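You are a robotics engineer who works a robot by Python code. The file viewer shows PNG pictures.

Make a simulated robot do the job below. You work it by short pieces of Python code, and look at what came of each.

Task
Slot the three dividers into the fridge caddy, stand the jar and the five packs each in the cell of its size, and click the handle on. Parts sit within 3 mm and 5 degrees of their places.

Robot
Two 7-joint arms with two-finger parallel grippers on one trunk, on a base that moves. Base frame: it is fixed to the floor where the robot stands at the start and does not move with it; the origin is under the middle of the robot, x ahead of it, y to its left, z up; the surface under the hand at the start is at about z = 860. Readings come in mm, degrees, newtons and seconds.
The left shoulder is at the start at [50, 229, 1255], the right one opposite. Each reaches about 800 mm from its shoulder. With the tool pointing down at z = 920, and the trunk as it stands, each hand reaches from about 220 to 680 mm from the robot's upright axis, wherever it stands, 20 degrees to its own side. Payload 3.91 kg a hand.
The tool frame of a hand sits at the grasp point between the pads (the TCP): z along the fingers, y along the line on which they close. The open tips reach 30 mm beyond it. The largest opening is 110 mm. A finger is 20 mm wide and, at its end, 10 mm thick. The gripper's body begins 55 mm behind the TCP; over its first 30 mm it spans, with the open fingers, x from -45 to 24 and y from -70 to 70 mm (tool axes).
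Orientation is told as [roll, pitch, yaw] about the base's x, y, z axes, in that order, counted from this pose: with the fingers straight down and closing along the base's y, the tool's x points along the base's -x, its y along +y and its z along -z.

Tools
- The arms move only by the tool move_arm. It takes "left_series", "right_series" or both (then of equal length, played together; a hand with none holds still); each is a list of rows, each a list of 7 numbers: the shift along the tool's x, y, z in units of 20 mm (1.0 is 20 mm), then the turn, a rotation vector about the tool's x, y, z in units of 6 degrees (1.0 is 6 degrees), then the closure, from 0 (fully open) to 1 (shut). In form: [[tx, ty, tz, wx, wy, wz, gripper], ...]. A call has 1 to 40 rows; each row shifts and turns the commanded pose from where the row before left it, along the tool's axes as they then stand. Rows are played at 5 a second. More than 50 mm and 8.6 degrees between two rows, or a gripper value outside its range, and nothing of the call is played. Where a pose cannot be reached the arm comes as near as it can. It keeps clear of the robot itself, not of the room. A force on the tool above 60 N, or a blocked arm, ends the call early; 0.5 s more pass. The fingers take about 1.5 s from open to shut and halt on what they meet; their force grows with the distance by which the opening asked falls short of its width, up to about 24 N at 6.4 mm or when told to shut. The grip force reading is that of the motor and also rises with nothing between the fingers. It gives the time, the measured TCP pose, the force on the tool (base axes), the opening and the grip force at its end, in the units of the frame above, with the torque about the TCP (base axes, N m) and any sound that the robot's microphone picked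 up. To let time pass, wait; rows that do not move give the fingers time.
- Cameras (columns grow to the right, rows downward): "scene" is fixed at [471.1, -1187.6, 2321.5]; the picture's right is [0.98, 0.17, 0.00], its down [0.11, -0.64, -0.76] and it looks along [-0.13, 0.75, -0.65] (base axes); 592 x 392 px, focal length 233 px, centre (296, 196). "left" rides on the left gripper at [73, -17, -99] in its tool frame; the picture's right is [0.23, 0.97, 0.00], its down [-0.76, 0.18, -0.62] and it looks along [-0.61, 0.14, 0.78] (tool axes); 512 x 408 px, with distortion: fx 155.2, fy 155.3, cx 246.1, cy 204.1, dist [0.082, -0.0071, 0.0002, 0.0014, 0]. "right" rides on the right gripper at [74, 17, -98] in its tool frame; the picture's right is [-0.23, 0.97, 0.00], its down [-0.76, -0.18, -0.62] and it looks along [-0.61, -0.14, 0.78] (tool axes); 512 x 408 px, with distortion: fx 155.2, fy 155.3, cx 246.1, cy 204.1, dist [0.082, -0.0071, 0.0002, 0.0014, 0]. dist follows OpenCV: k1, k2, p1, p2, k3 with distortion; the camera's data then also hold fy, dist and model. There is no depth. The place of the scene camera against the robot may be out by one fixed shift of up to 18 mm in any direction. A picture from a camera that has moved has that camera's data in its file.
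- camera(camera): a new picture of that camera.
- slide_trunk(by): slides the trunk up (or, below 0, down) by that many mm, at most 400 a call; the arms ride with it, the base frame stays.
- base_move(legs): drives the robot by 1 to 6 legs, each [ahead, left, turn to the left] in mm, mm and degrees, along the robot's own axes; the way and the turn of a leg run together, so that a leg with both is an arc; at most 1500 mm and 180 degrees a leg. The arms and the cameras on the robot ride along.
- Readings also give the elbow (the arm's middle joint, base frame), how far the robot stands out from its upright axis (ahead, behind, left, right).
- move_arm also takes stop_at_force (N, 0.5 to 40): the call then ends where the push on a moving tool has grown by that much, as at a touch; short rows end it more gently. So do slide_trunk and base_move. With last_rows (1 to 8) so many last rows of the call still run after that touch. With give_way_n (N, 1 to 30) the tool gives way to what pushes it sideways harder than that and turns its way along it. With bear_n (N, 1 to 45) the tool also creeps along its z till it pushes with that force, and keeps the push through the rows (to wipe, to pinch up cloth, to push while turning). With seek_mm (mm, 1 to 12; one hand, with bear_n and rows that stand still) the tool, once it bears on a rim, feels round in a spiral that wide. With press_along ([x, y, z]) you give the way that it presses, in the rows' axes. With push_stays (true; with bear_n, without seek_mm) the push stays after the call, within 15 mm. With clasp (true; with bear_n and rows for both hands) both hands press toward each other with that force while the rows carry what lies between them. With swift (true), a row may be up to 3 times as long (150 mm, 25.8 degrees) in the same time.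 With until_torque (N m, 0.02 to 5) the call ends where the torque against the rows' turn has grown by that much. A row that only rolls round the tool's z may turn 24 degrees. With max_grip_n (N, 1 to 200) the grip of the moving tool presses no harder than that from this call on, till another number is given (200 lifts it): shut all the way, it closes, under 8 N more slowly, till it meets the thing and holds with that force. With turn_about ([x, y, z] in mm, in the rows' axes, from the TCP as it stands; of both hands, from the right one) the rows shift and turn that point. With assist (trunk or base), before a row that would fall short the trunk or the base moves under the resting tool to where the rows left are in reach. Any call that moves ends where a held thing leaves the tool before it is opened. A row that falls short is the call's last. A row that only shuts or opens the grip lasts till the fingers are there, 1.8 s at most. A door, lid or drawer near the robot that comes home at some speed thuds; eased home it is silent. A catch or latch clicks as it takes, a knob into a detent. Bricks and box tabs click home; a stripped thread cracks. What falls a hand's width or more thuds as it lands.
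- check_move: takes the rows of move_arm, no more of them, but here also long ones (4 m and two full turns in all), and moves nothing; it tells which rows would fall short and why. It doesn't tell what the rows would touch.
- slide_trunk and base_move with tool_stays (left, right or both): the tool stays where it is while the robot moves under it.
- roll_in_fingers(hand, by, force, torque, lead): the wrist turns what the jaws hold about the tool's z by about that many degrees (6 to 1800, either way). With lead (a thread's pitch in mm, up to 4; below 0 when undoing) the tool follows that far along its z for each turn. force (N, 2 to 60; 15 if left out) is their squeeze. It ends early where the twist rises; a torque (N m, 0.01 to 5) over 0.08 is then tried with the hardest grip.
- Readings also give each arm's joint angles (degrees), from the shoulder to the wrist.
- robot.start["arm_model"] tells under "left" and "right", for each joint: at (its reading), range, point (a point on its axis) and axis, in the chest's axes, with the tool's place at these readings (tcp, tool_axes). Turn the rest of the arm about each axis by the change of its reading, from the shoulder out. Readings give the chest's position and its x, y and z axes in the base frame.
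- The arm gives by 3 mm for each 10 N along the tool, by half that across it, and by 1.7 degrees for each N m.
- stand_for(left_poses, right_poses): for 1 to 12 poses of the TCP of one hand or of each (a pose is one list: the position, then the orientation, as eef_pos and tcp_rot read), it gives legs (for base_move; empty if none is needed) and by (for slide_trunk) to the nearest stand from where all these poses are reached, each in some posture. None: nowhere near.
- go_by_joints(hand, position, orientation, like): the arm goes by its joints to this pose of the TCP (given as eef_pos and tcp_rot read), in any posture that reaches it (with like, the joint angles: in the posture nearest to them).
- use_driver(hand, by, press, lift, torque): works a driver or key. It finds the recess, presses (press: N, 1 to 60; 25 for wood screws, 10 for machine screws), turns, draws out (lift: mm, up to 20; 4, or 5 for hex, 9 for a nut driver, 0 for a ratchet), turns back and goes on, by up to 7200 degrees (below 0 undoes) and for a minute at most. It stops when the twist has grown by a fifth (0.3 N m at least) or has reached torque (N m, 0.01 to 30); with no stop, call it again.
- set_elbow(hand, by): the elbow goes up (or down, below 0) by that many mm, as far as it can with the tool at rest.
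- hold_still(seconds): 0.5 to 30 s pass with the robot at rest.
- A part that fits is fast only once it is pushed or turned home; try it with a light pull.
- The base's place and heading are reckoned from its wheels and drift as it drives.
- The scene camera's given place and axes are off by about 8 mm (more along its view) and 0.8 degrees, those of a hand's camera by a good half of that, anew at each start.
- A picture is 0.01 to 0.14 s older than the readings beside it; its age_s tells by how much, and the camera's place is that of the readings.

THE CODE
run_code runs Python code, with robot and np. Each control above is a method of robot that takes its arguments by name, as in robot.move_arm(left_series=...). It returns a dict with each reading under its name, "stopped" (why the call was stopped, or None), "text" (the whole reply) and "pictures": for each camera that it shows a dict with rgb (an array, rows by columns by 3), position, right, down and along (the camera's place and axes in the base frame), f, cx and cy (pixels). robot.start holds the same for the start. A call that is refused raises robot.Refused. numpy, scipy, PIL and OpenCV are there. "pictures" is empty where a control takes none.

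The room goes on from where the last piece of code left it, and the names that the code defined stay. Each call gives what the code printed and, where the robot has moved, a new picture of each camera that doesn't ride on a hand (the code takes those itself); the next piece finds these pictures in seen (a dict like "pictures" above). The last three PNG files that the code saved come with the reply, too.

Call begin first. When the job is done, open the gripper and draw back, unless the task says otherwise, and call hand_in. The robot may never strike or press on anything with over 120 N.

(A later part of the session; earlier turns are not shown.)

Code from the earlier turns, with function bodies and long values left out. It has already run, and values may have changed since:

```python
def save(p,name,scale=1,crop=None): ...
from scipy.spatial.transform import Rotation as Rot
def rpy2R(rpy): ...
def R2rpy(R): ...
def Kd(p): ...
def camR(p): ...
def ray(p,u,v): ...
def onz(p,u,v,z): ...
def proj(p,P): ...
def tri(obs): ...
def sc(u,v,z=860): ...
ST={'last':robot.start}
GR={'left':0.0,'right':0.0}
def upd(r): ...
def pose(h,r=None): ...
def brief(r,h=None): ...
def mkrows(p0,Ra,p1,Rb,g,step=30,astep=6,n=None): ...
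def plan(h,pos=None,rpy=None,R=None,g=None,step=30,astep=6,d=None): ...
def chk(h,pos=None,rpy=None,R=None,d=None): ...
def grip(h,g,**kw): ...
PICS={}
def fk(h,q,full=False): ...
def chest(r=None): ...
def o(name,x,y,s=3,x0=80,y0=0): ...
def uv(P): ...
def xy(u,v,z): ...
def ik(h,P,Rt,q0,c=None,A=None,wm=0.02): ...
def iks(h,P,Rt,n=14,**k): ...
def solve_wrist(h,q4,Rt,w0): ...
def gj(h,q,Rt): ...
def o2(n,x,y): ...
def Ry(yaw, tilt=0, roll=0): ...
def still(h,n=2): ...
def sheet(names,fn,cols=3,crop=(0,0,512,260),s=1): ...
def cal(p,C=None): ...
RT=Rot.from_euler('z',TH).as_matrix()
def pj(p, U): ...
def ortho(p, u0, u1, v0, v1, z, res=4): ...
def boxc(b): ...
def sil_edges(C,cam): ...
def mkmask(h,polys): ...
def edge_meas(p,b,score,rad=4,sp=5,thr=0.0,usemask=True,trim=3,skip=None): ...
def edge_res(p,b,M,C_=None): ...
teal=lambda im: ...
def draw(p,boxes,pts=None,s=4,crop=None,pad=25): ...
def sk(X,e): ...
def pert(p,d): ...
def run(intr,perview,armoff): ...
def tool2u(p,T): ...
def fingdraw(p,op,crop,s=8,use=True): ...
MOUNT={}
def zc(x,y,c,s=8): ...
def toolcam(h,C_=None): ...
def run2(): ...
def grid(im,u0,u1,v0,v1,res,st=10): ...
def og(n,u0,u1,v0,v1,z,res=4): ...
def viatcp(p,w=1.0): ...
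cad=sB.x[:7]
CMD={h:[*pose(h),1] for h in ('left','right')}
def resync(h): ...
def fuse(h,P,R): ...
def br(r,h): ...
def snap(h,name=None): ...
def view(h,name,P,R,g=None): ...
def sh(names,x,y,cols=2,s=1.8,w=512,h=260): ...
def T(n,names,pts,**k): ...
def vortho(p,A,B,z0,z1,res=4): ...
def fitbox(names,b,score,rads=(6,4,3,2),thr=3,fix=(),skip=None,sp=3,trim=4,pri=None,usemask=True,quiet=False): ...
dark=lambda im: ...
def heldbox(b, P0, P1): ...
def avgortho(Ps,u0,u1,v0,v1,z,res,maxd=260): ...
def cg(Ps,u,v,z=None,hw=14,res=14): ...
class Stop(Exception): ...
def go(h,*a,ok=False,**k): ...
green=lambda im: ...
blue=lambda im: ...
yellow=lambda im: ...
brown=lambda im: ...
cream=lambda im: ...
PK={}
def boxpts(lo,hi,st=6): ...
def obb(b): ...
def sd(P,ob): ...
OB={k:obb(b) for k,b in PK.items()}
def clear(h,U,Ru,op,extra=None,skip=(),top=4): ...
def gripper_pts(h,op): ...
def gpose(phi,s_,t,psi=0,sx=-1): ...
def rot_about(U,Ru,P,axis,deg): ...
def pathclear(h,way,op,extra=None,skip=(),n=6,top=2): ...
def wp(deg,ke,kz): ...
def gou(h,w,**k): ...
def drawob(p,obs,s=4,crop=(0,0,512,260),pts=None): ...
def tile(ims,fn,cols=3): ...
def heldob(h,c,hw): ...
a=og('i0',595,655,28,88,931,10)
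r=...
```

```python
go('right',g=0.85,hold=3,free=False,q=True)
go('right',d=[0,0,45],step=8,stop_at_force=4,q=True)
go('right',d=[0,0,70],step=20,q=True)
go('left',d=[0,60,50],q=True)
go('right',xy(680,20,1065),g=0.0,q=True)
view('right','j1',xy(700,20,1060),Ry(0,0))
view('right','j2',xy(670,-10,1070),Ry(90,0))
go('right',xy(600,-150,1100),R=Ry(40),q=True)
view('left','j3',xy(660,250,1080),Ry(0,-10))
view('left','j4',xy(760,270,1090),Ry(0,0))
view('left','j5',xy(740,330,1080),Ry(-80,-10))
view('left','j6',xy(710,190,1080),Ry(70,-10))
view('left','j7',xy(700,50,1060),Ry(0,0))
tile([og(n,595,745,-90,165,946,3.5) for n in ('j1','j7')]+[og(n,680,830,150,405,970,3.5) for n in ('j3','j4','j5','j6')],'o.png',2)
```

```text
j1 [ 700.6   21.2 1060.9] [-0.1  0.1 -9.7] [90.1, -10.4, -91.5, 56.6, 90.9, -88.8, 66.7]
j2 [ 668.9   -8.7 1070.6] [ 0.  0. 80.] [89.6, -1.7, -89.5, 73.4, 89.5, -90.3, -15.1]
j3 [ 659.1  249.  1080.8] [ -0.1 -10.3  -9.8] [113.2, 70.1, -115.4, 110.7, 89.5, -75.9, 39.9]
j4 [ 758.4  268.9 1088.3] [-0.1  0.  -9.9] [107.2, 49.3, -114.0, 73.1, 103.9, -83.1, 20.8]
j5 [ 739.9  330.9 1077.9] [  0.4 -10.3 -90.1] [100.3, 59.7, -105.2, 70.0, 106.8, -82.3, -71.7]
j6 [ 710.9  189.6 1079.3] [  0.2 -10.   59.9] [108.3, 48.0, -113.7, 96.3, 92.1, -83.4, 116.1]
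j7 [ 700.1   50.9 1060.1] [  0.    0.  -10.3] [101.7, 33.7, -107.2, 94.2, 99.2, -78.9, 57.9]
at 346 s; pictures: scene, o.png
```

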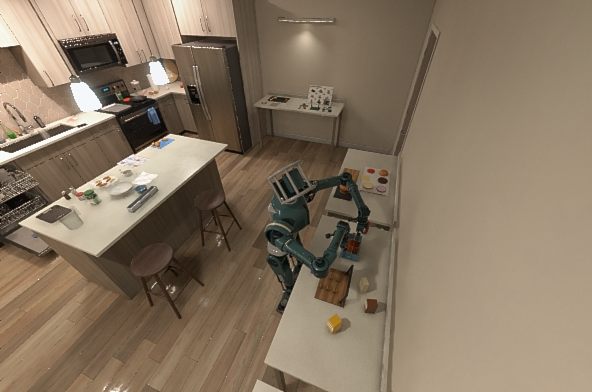

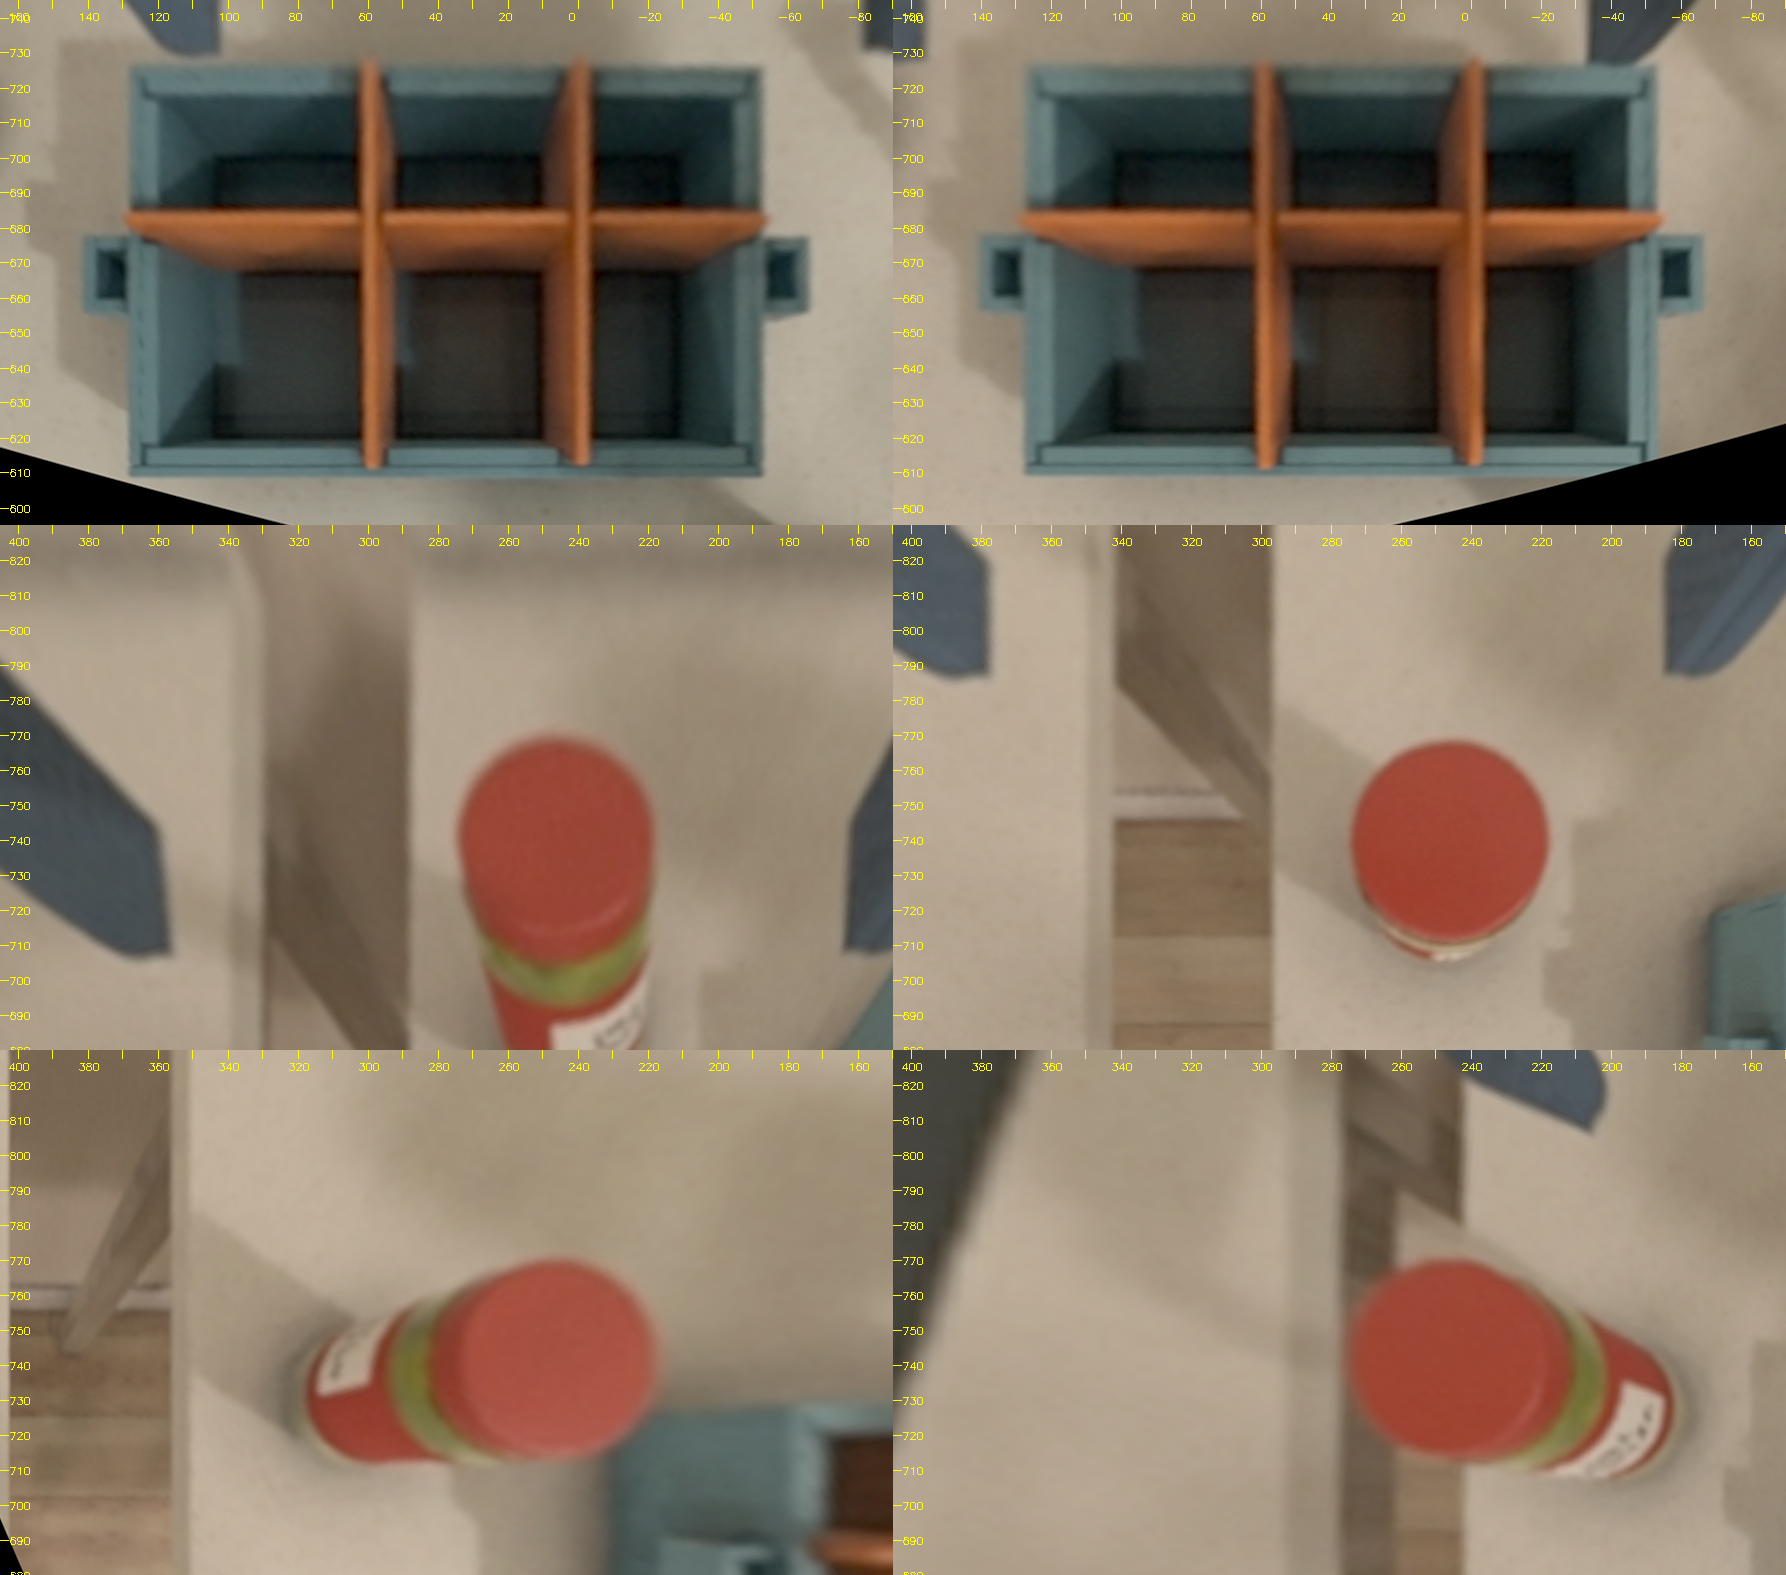

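```python
c2,_=fitbox(['j1','j2','j7'],cad,teal,rads=(3,2),fix=(3,4,5,6),skip=sk,sp=5)
go('left',xy(600,260,1130),R=Ry(-30),q=True)
for k in ('s1','s2'): OB.pop(k,None)
OB['S1in']=obb([670,58.5,0,116,3.5,875,946]);OB['S2in']=obb([670,-1,0,116,3.5,875,946]);OB['jar']=obb([741,246,0,56,56,860,970])
CELL={'NL':(648.6,92),'NM':(648.6,28.7),'NR':(648.6,-26.2),'FL':(703.6,92),'FM':(703.6,28.7),'FR':(703.6,-26.2)}
SC=dict(green=green,blue=blue,yellow=yellow,brown=brown,cream=cream)
def openmask(p):  # mask valid only when fully open
    return p.get('open',110)>100
def hover(h,k,tyaw,names,dz=50):
    b=PK[k]
    go(h,xy(b[0],b[1],b[6]+dz+50),R=Ry(tyaw),g=0.0,q=True,hold=2);snap(h,'h0')
    go(h,xy(b[0],b[1],b[6]+dz),q=True,hold=2,step=15);snap(h,'h1')
    b1,_=fitbox(['h0','h1'],b,SC[k],rads=(4,3,2),fix=(3,4,5,6),thr=2)
    b2,_=fitbox(['h0','h1']+names,b,SC[k],rads=(4,3,2),fix=(5,),thr=2)
    tile([draw(PICS[n],[b2],s=5) for n in ('h0','h1')],'g.png',2)
    print(ST['last'][h+'_joint angles'])
    return b1,b2
b1,b2=hover('right','green',-48.7,['d3','cr4','cr5','k0','k1','cr1','cr8'])
```

```text
[670.0, 37.6, -0.1, 125.8, 193.0, 860.0, 930.4] med 0.22 [98, 118, 93]
[551.8, -96.3, 39.5, 40.5, 33.3, 859.7, 960.8] med 0.36 [86, 94]
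[551.7, -96.8, 41.0, 40.8, 33.1, 859.7, 960.6] med 0.42 [87, 91, 81, 101, 95, 70, 81, 83, 85]
[85.5, 17.2, -97.0, 112.8, 82.8, -84.0, 144.9]
at 353 s; pictures: scene, g.png
```

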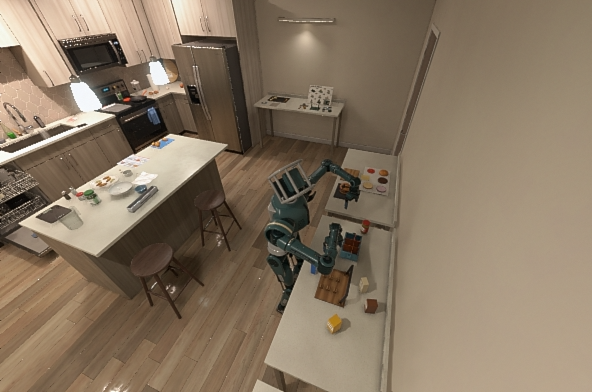

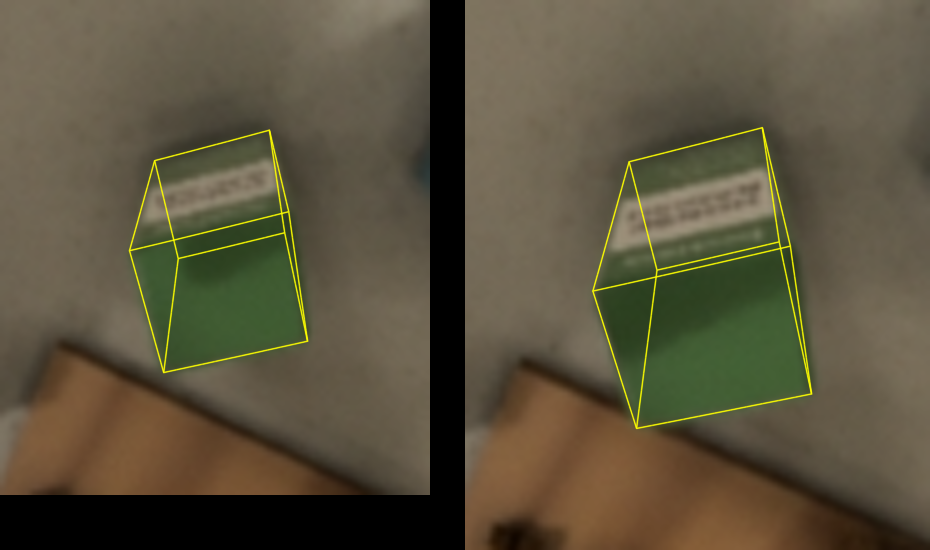

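```python
def inhand(p):
    # picture re-expressed as if the tool stood upright at the table-frame origin, yaw 0
    q=dict(p);T_,Rm=MOUNT[p['hand']];R=Ry(0)
    q['position']=R@T_;q['right'],q['down'],q['along']=(R@Rm).T;return q
HELD={}
def pick(h,k,tyaw,overlap,lift=20):
    b=PK[k];a=(tyaw-b[2])%180
    along,across=(b[3],b[4]) if min(a,180-a)<45 else (b[4],b[3])
    g=1-(across+26)/110;zt=b[6]+30-overlap
    OB.pop(k,None)
    print('clear',clear(h,np.array([b[0],b[1],zt]),RT.T@Ry(tyaw),across+26))
    go(h,xy(b[0],b[1],b[6]+45),R=Ry(tyaw),g=g,q=True,hold=3)
    go(h,xy(b[0],b[1],zt),step=6,hold=1,stop_at_force=4,q=True)
    for gg in np.linspace(g,1-(across-2)/110,5)[1:]:
        GR[h]=float(gg);upd(robot.move_arm(**{h+'_series':[[0,0,0,0,0,0,float(gg)]]}))
    go(h,g=1.0,hold=2,free=False)
    go(h,d=[0,0,lift],step=4,hold=3)
    HELD[h]=np.array([0,0,0,along,across,b[5]-zt,b[6]-zt])
    p=inhand(snap(h,'ih'))
    hb_,M=fitbox([p],HELD[h],SC[k],rads=(3,2),fix=(2,3,4,5,6),thr=2,usemask=False,skip=lambda X,e:X[0]>-14 or (X[2]>-33 and abs(X[1])>across/2-1 and X[0]>-16))
    tile([draw(p,[HELD[h]],M[0][:,3:5],s=6)],'g.png',1)
    return hb_
PK['green']=b2
hb_=pick('right','green',b2[2]-90-0.5,24)
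```

```text
clear [(23.9, 'f+', 'caddy'), (66.8, 'f+', 'S2in'), (68.4, 'f+', 'sockR'), (71.6, 'f-', 'board')]
right uv [551.7 -96.2 966.7] rpy [  0.    0.  -49.4] F [-0.1 -0.4  0.2] M [-0.01, -0.0, -0.01] open 42.5 gf 23.6
right uv [551.4 -96.4 986.4] rpy [  0.    0.  -49.4] F [-0.9 -0.3 -2.4] M [0.02, -0.04, 0.0] open 42.5 gf 23.8
[1.3, 1.1, 0.0, 33.1, 40.8, -106.9, -6.0] med 0.43 [59]
at 361 s; pictures: scene, g.png
```

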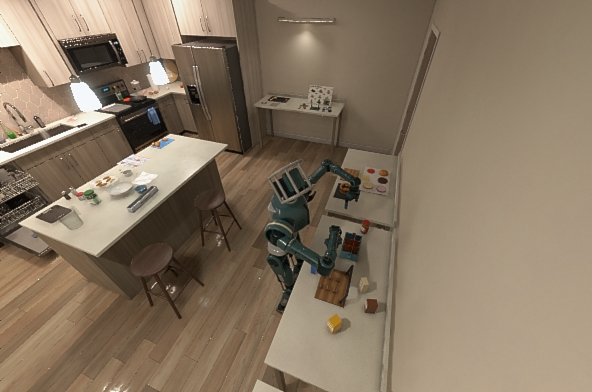

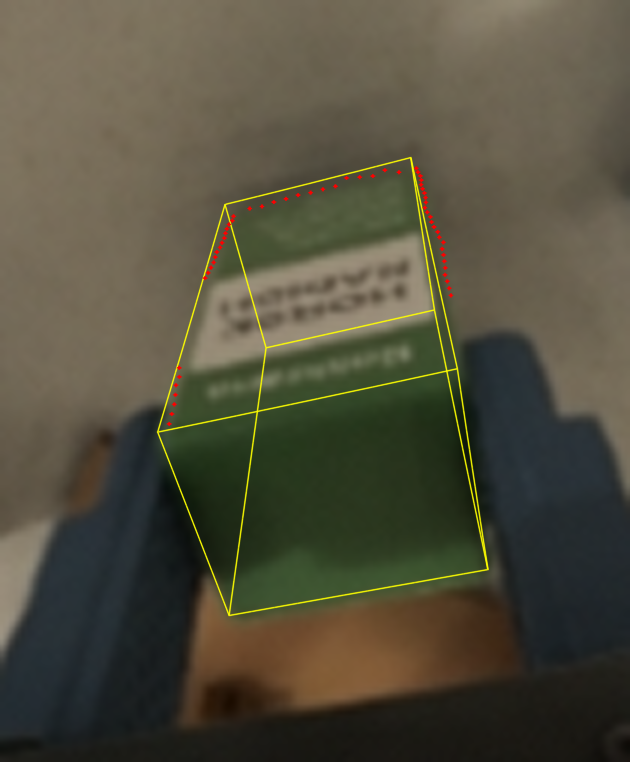

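```python
def heldworld(h,b=None):
    P,R=CMD[h][:2];b=HELD[h] if b is None else b;yaw=R2rpy(RT.T@R)[2];U=uv(P)
    c=Rot.from_euler('z',yaw,degrees=True).apply([b[0],b[1],0])
    return [U[0]+c[0],U[1]+c[1],yaw+b[2],b[3],b[4],U[2]+b[5],U[2]+b[6]]
def cellbox(n,z0=875,z1=946):
    u0,u1=(616.6,680.3) if n[0]=='N' else (683.6,723.6)
    v0,v1={'L':(60.2,124.2),'M':(0.7,57),'R':(-49.4,-2.5)}[n[1]]
    return [(u0+u1)/2,(v0+v1)/2,0,u1-u0,v1-v0,z0,z1]
HELD['right']=np.array([1.2,0.3,0,35,43,-107,-6])
go('right',d=[0,0,85],step=10,q=True)
go('right',xy(702.4,-26.3,1072),R=Ry(0),step=10,astep=3,q=True)
go('right',xy(702.4,-26.3,1056),step=5,hold=2)
go('left',xy(721,150,1090),R=Ry(-90,-25),q=True)
view('left','i1',xy(721,90,1030),Ry(-90,-25))
snap('right','i0')
tile([draw(PICS['i0'],[heldworld('right')],s=6,pad=35),draw(PICS['i1'],[heldworld('right')],s=6,pad=35)],'g.png',2)
tile([og('i0',660,740,-70,15,947,8),vortho('i1',(660,-4.8),(745,-4.8),915,995,8)],'o.png',2)
```

```text
right uv [ 702.8  -27.6 1055.6] rpy [ 0.1 -0.2 -0.1] F [ 0.4  0.5 -1.6] M [-0.02, -0.01, 0.04] open 42.5 gf 24.2
i1 [ 722.3   91.3 1030. ] [  0.2 -24.8 -99.8] [90.0, 47.6, -100.7, 89.1, 110.5, -63.7, -54.9]
at 372 s; pictures: scene, g.png, o.png
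```

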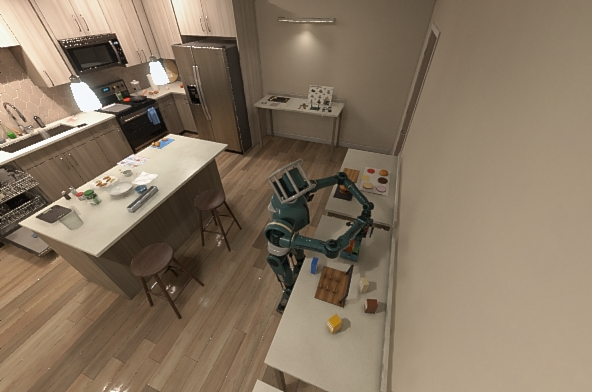

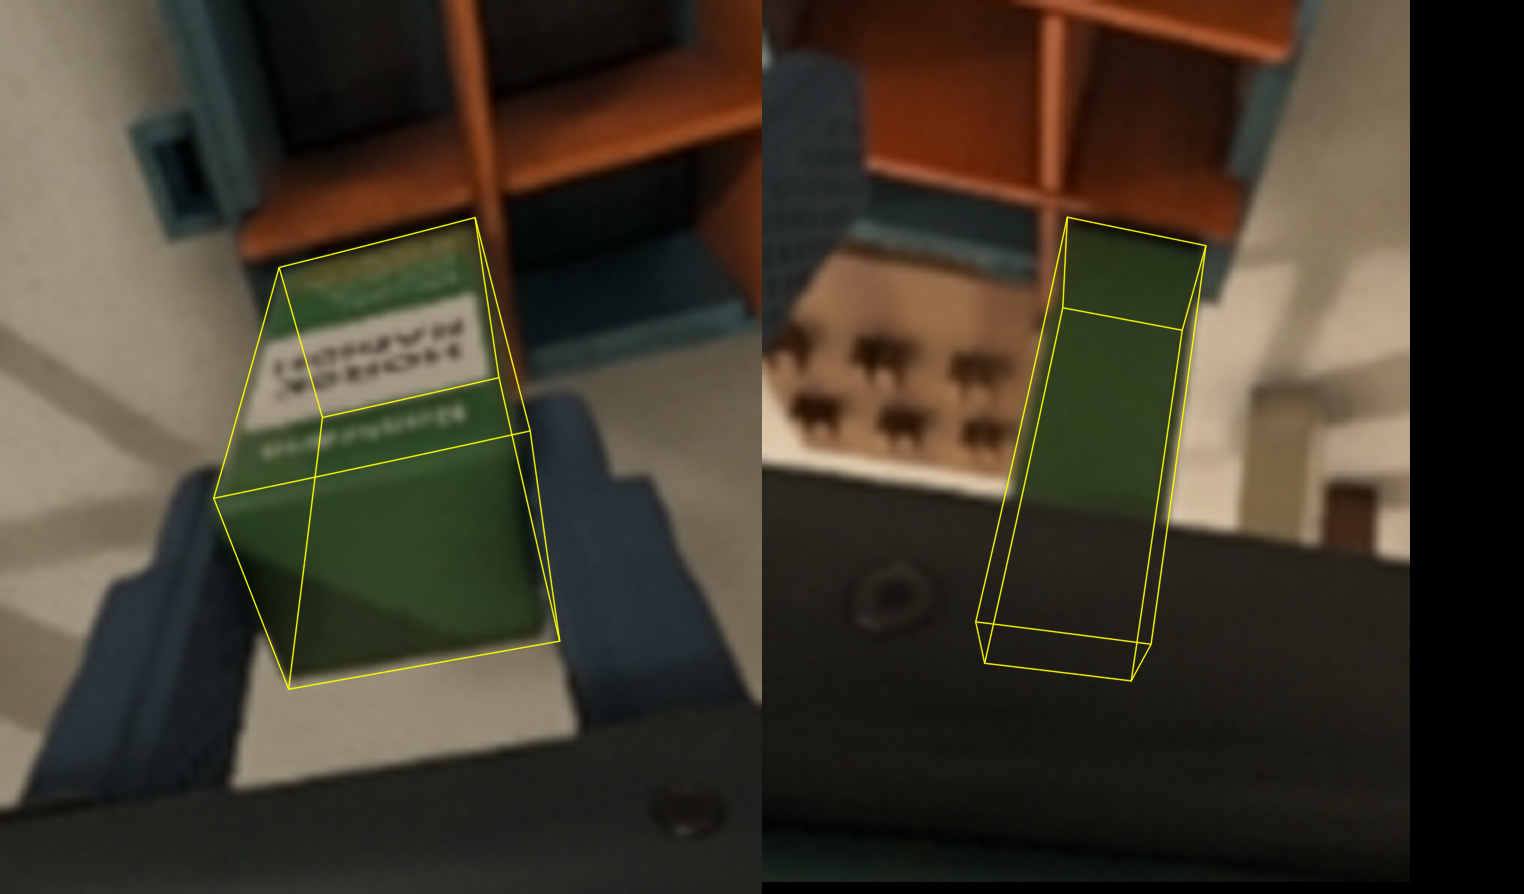

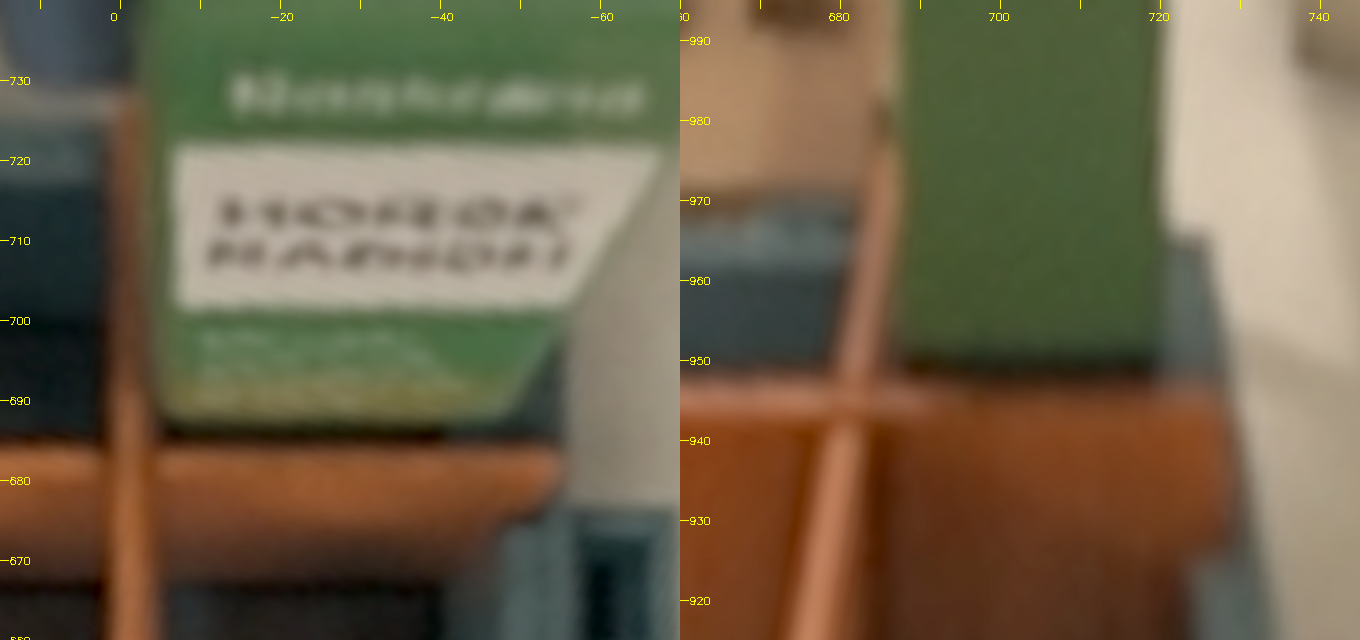

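```python
def lower(h,total,d=(0,0,0),first=24):
    if any(d): go(h,d=list(d),q=True)
    r=go(h,d=[0,0,-first],step=2,stop_at_force=3,ok=True,q=True)
    if r['stopped']: return False
    r=go(h,d=[0,0,-(total-first-5)],step=4,stop_at_force=3,ok=True,q=True)
    if r['stopped']: return False
    r=go(h,d=[0,0,-11],step=1,hold=1,stop_at_force=3,ok=True,free=False)
    return True
def release(h,extra=10,up=45):
    op=ST['last'][h+'_opening'];g=1-(op+extra)/110
    go(h,g=g,hold=4,free=False)
    go(h,d=[0,0,up],step=6,stop_at_force=3,q=True)
go('left',d=[0,30,15],q=True)
ok=lower('right',74,(-0.3,0.2,0))
snap('right','i0');snap('left','i1')
tile([draw(PICS['i0'],[heldworld('right')],s=5,pad=35),vortho('i1',(660,-4.8),(745,-4.8),915,995,8)],'g.png',2)
```

```text
right uv [702.3 -26.2 983.1] rpy [ 0.1 -0.2 -0.1] F [-0.2  0.3  0.5] M [-0.04, -0.02, 0.01] open 42.5 gf 24.2
  > stopped in row 7 (right hand): the force on the tool changed by as much as was asked; the commanded pose now lies on the row's line, as far along as the tool got
at 381 s; pictures: scene, g.png
```

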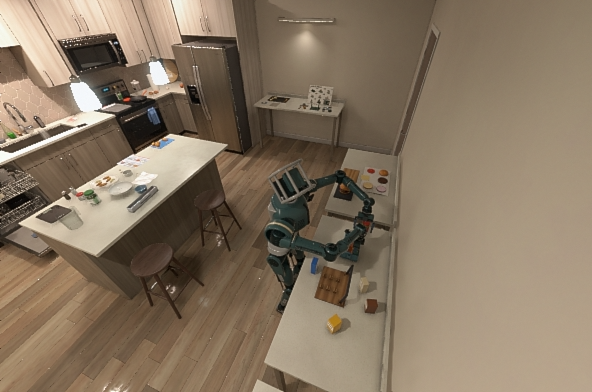

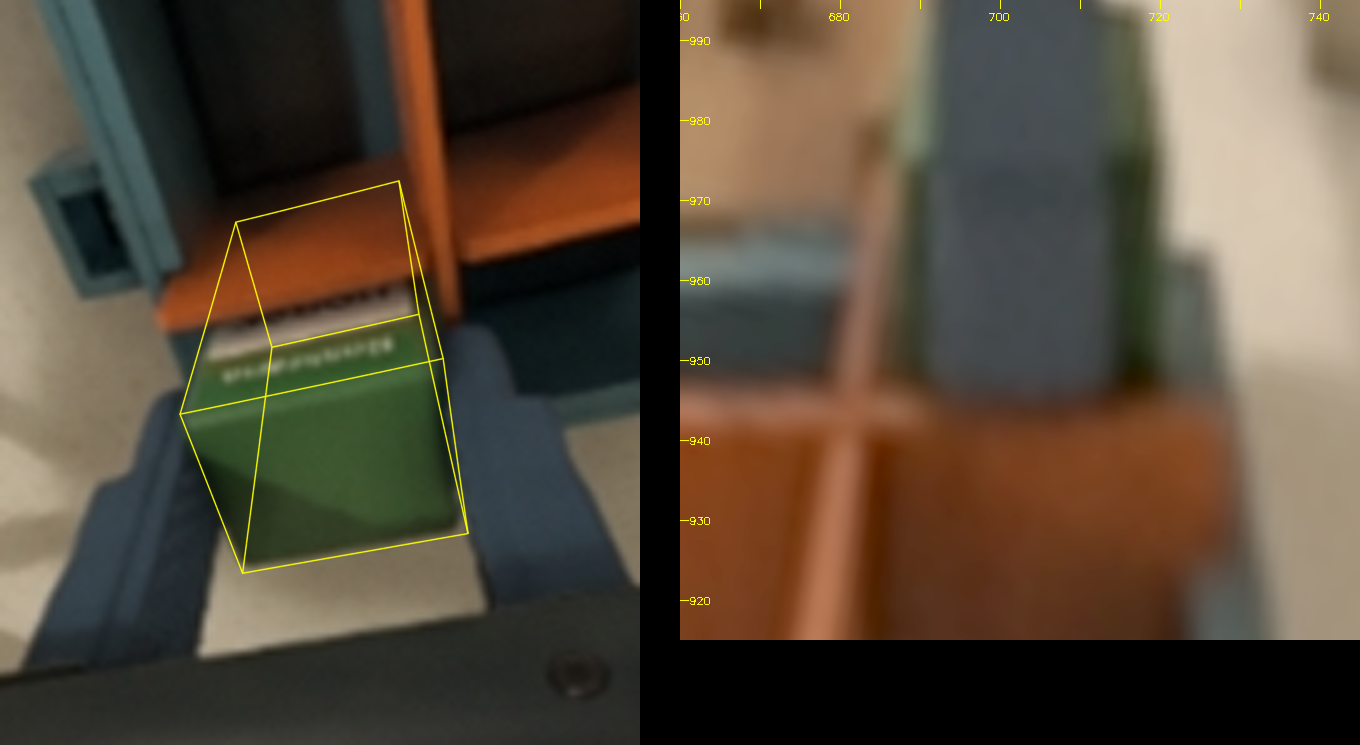

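```python
release('right')
OB['green_in']=obb([703.6,-26.2,0,34,43,875,977])
go('right',d=[0,0,50],q=True)
go('right',xy(780,-300,1090),R=Ry(15),g=0.0,q=True)
chk('right',xy(856,-369,1060),R=Ry(15))
chk('right',xy(856,-369,966),R=Ry(15))
print(ik('right',xy(856,-369,966),Ry(15),ST['last']['right_joint angles']))
```

```text
right uv [702.3 -26.2 983.1] rpy [ 0.1 -0.2 -0.1] F [-0.2  0.3 -0.8] M [0.01, 0.02, -0.02] open 52.5 gf 0.1
every row is in reach
every row is in reach
(array([ 77.2,  16.7, -76.8,  25.8,  76.2, -83.1,  -6.5]), np.float64(0.0017869272327943673), np.float64(23.839586313091026), array([ 482.2, -485. , 1196.6]))
at 388 s; pictures: scene
```

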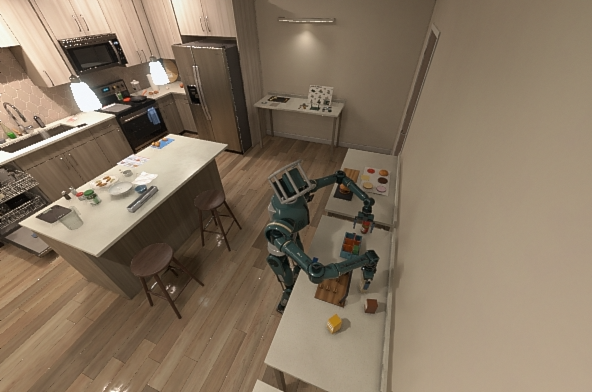

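```python
b1,b2=hover('right','brown',15.2,['d1','d5','k4','k5','k3'])
print(ST['last']['chest position'])
```

```text
[855.8, -368.5, 14.5, 56.7, 41.7, 859.7, 960.8] med 0.38 [85, 91]
[855.3, -368.7, 14.6, 57.1, 42.0, 859.7, 961.4] med 0.41 [97, 102, 55, 126, 68, 93, 122]
[82.8, 20.4, -84.1, 32.6, 83.4, -86.1, -3.0]
[193.4, -129.9, 1258.9]
at 390 s; pictures: scene, g.png
```

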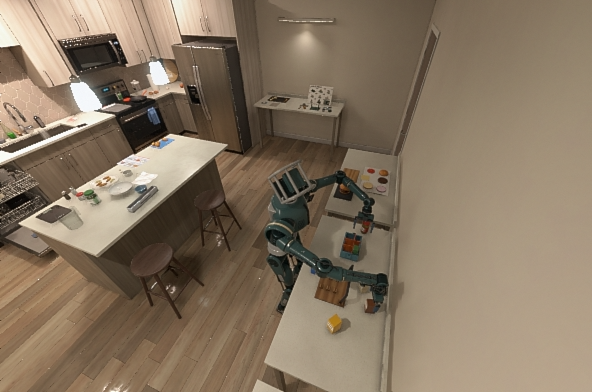

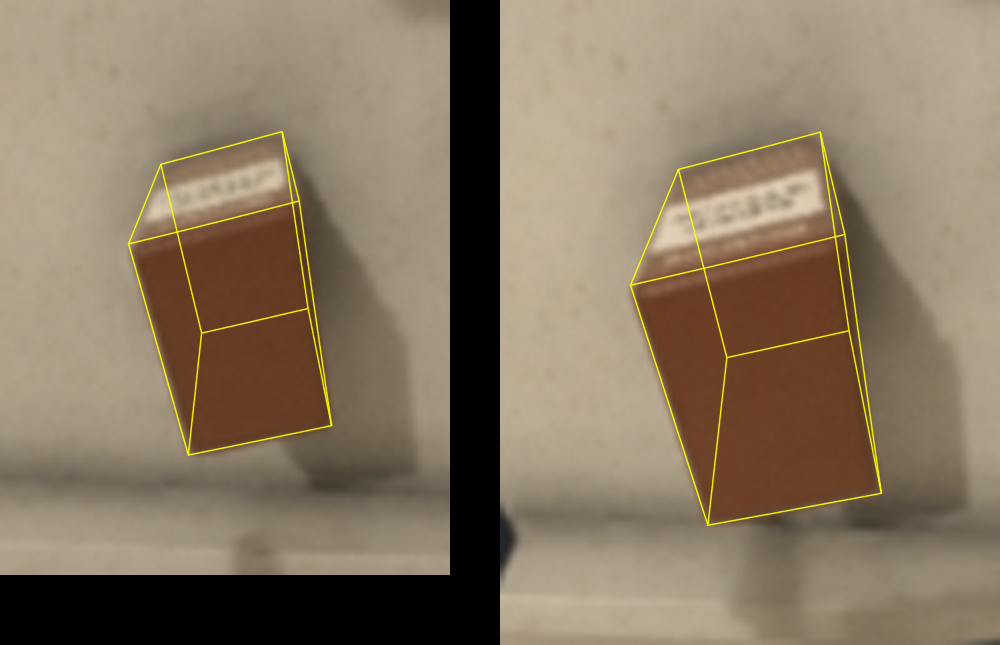

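```python
PK['brown']=b2
hb_=pick('right','brown',14.6,24)
```

```text
clear [(46.6, 'body', 'wall'), (53.7, 'f+', 'cream'), (54.4, 'wrist', 'wall'), (68.8, 'body', 'cream')]
right uv [ 855.2 -368.8  968.3] rpy [-0.1  0.1 14.5] F [-0.3 -0.9  0.2] M [-0.02, -0.0, 0.01] open 42.7 gf 23.5
right uv [ 855.  -368.2  987.6] rpy [-0.   0.1 14.5] F [-0.3 -0.9 -2.3] M [0.01, 0.02, 0.02] open 42.7 gf 23.6
[1.2, 0.2, 0.0, 57.1, 42.0, -107.7, -6.0] med 0.51 [63]
at 398 s; pictures: scene, g.png
```

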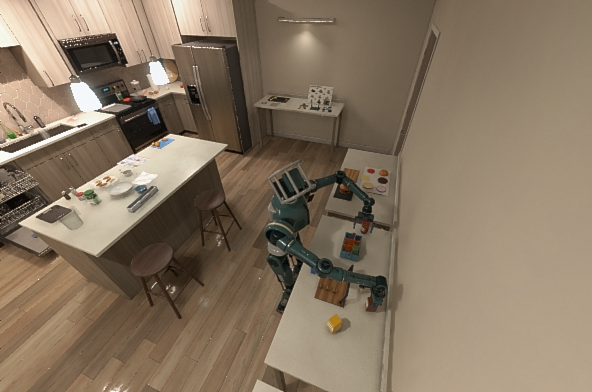

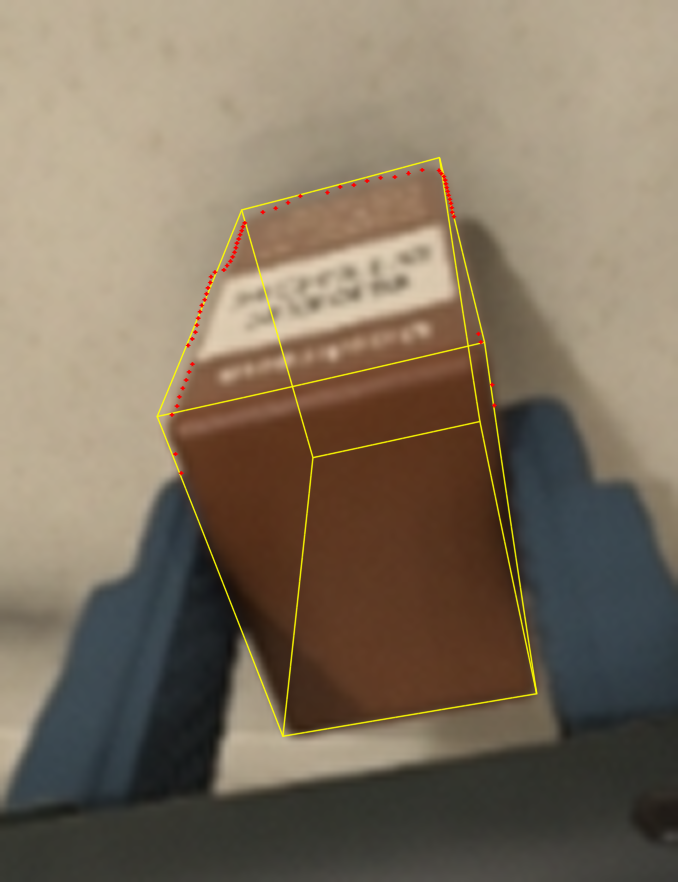

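```python
HELD['right']=np.array([1.0,0,0,57,42.7,-108,-7])
go('right',d=[0,0,130],step=12,q=True)
go('right',xy(770,-170,1118),R=Ry(5),step=12,astep=3,q=True)
go('right',xy(647.6,-26.0,1118),R=Ry(0),step=12,astep=3,q=True)
go('right',xy(647.6,-26.0,1058),step=8,hold=2,stop_at_force=4)
view('left','i1',xy(666,90,1035),Ry(-90,-25))
snap('right','i0')
tile([og('i0',600,690,-70,15,931,7),og('i0',600,690,-70,15,949,7),vortho('i1',(605,-4.8),(700,-4.8),915,1000,7)],'o.png',3)
```

```text
right uv [ 647.4  -25.9 1057.3] rpy [-0.2  0.2  0.2] F [ 0.6 -0.6 -2.8] M [-0.01, -0.0, -0.02] open 42.7 gf 23.4
i1 [ 664.8   89.2 1032.8] [  0.4 -24.8 -99.8] [89.9, 55.6, -99.4, 104.7, 105.2, -62.5, -46.2]
at 412 s; pictures: scene, o.png
```

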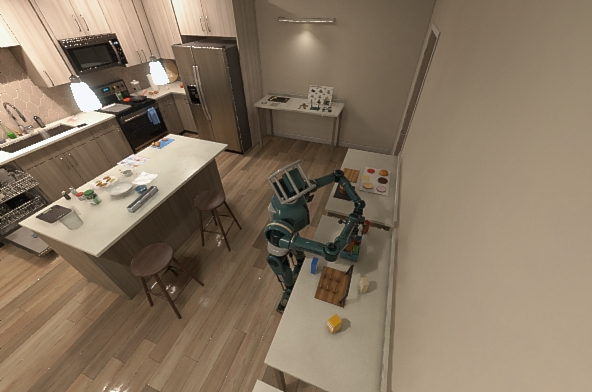

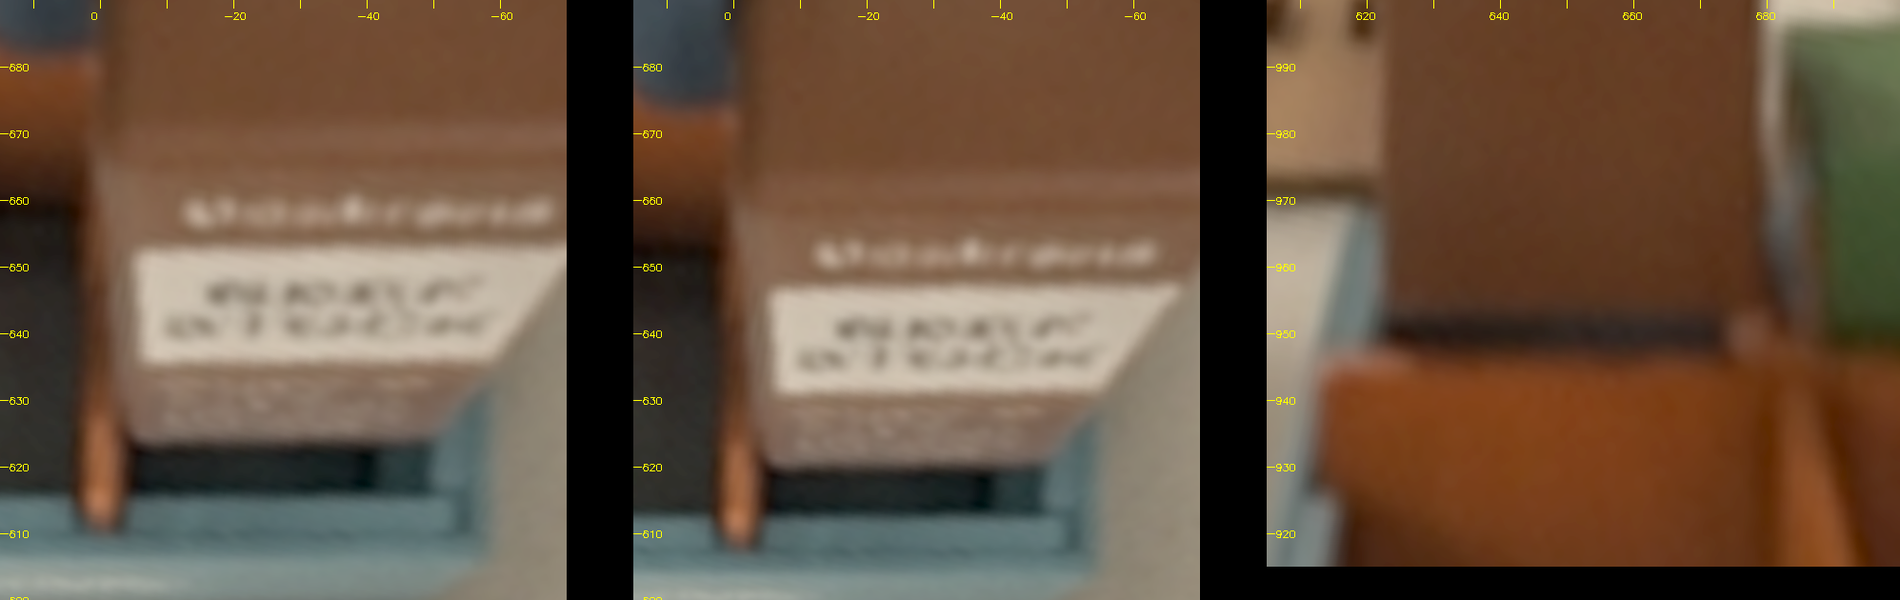

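```python
go('left',d=[0,30,15],q=True)
ok=lower('right',74,(-1.0,0,0))
snap('right','i0');snap('left','i1')
tile([draw(PICS['i0'],[heldworld('right')],s=5,pad=35),vortho('i1',(605,-4.8),(730,-4.8),915,1000,7)],'g.png',2)
```

```text
right uv [647.9 -27.1 984. ] rpy [-0.2  0.2  0.2] F [ 0.2 -0.4 -2.2] M [-0.03, -0.02, -0.01] open 42.7 gf 23.0
  > stopped in row 7 (right hand): the force on the tool changed by as much as was asked; the commanded pose now lies on the row's line, as far along as the tool got
at 422 s; pictures: scene, g.png
```

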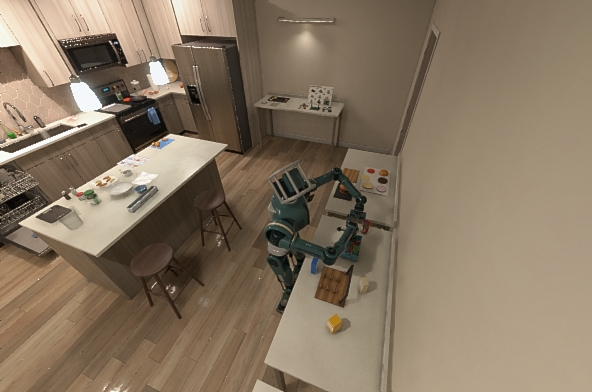

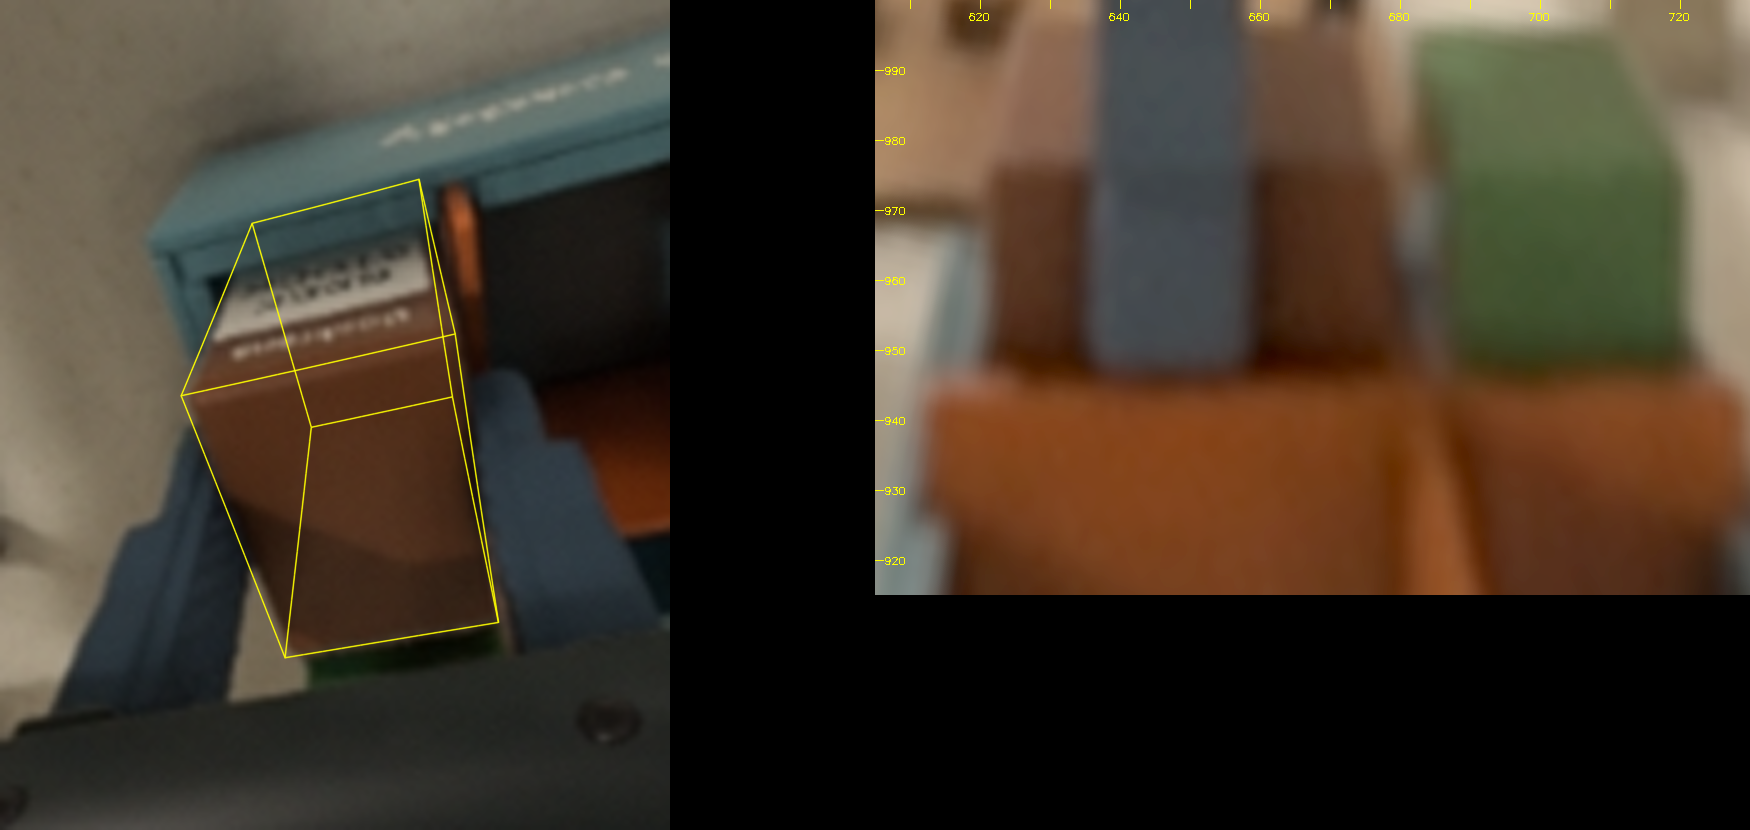

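```python
release('right')
OB['brown_in']=obb([648.6,-26.2,0,57,43,875,977])
go('right',d=[0,0,60],q=True)
go('left',xy(640,260,1130),R=Ry(-60),q=True)
go('right',xy(660,-400,1100),R=Ry(-20),g=0.0,q=True)
b1,b2=hover('right','yellow',-37.9,['k2','k5','d4','d0','k1'])
```

```text
right uv [648.1 -27.2 984. ] rpy [-0.2  0.2  0.2] F [ 0.5  0.3 -0.3] M [-0.01, -0.01, 0.01] open 52.8 gf 0.1
[675.2, -541.7, -38.6, 48.4, 56.6, 859.7, 963.6] med 0.26 [136, 136]
[675.3, -542.0, -38.1, 48.3, 57.5, 859.7, 964.6] med 0.27 [138, 138, 128, 138, 126, 126, 90]
[77.2, 70.8, -83.6, 87.8, 85.9, -84.1, 55.0]
at 434 s; pictures: scene, g.png
```

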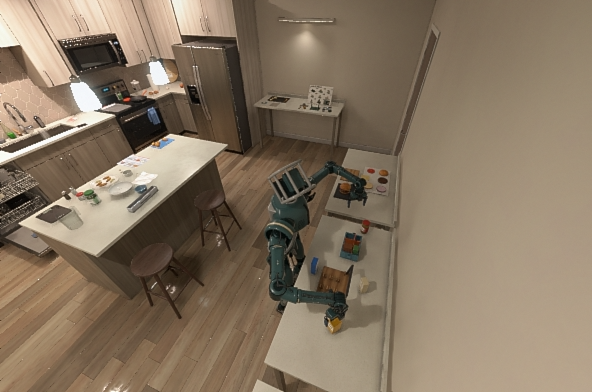

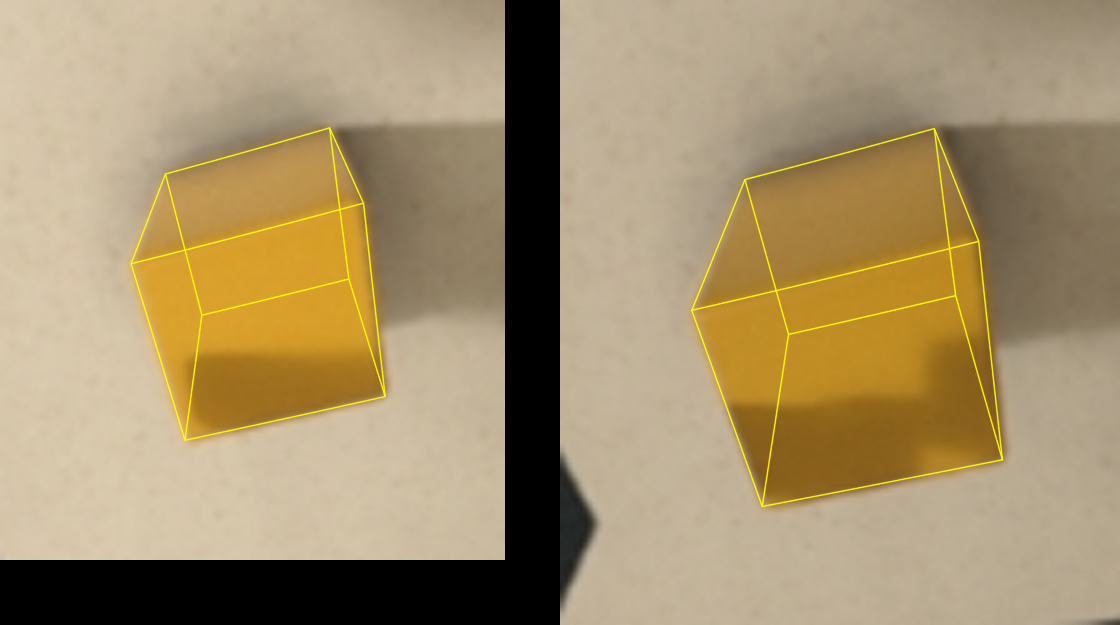

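```python
PK['yellow']=b2
hb_=pick('right','yellow',-38.3,26)
```

```text
clear [(79.1, 'f+', 'table'), (79.1, 'f-', 'table'), (89.9, 'body', 'hbar'), (91.6, 'body', 'hlegR')]
right uv [ 672.8 -540.7  966.9] rpy [  0.1   0.  -38.6] F [-0.2 -0.  -0.5] M [0.04, 0.01, 0.05] open 57.6 gf 22.6
right uv [ 675.6 -540.9  986.3] rpy [  0.1   0.  -38.6] F [ 0.3 -0.  -1.4] M [0.0, -0.02, 0.02] open 57.6 gf 21.7
[2.2, -0.4, 0.0, 48.3, 57.5, -108.9, -4.0] med 0.18 [89]
at 442 s; pictures: scene, g.png
```

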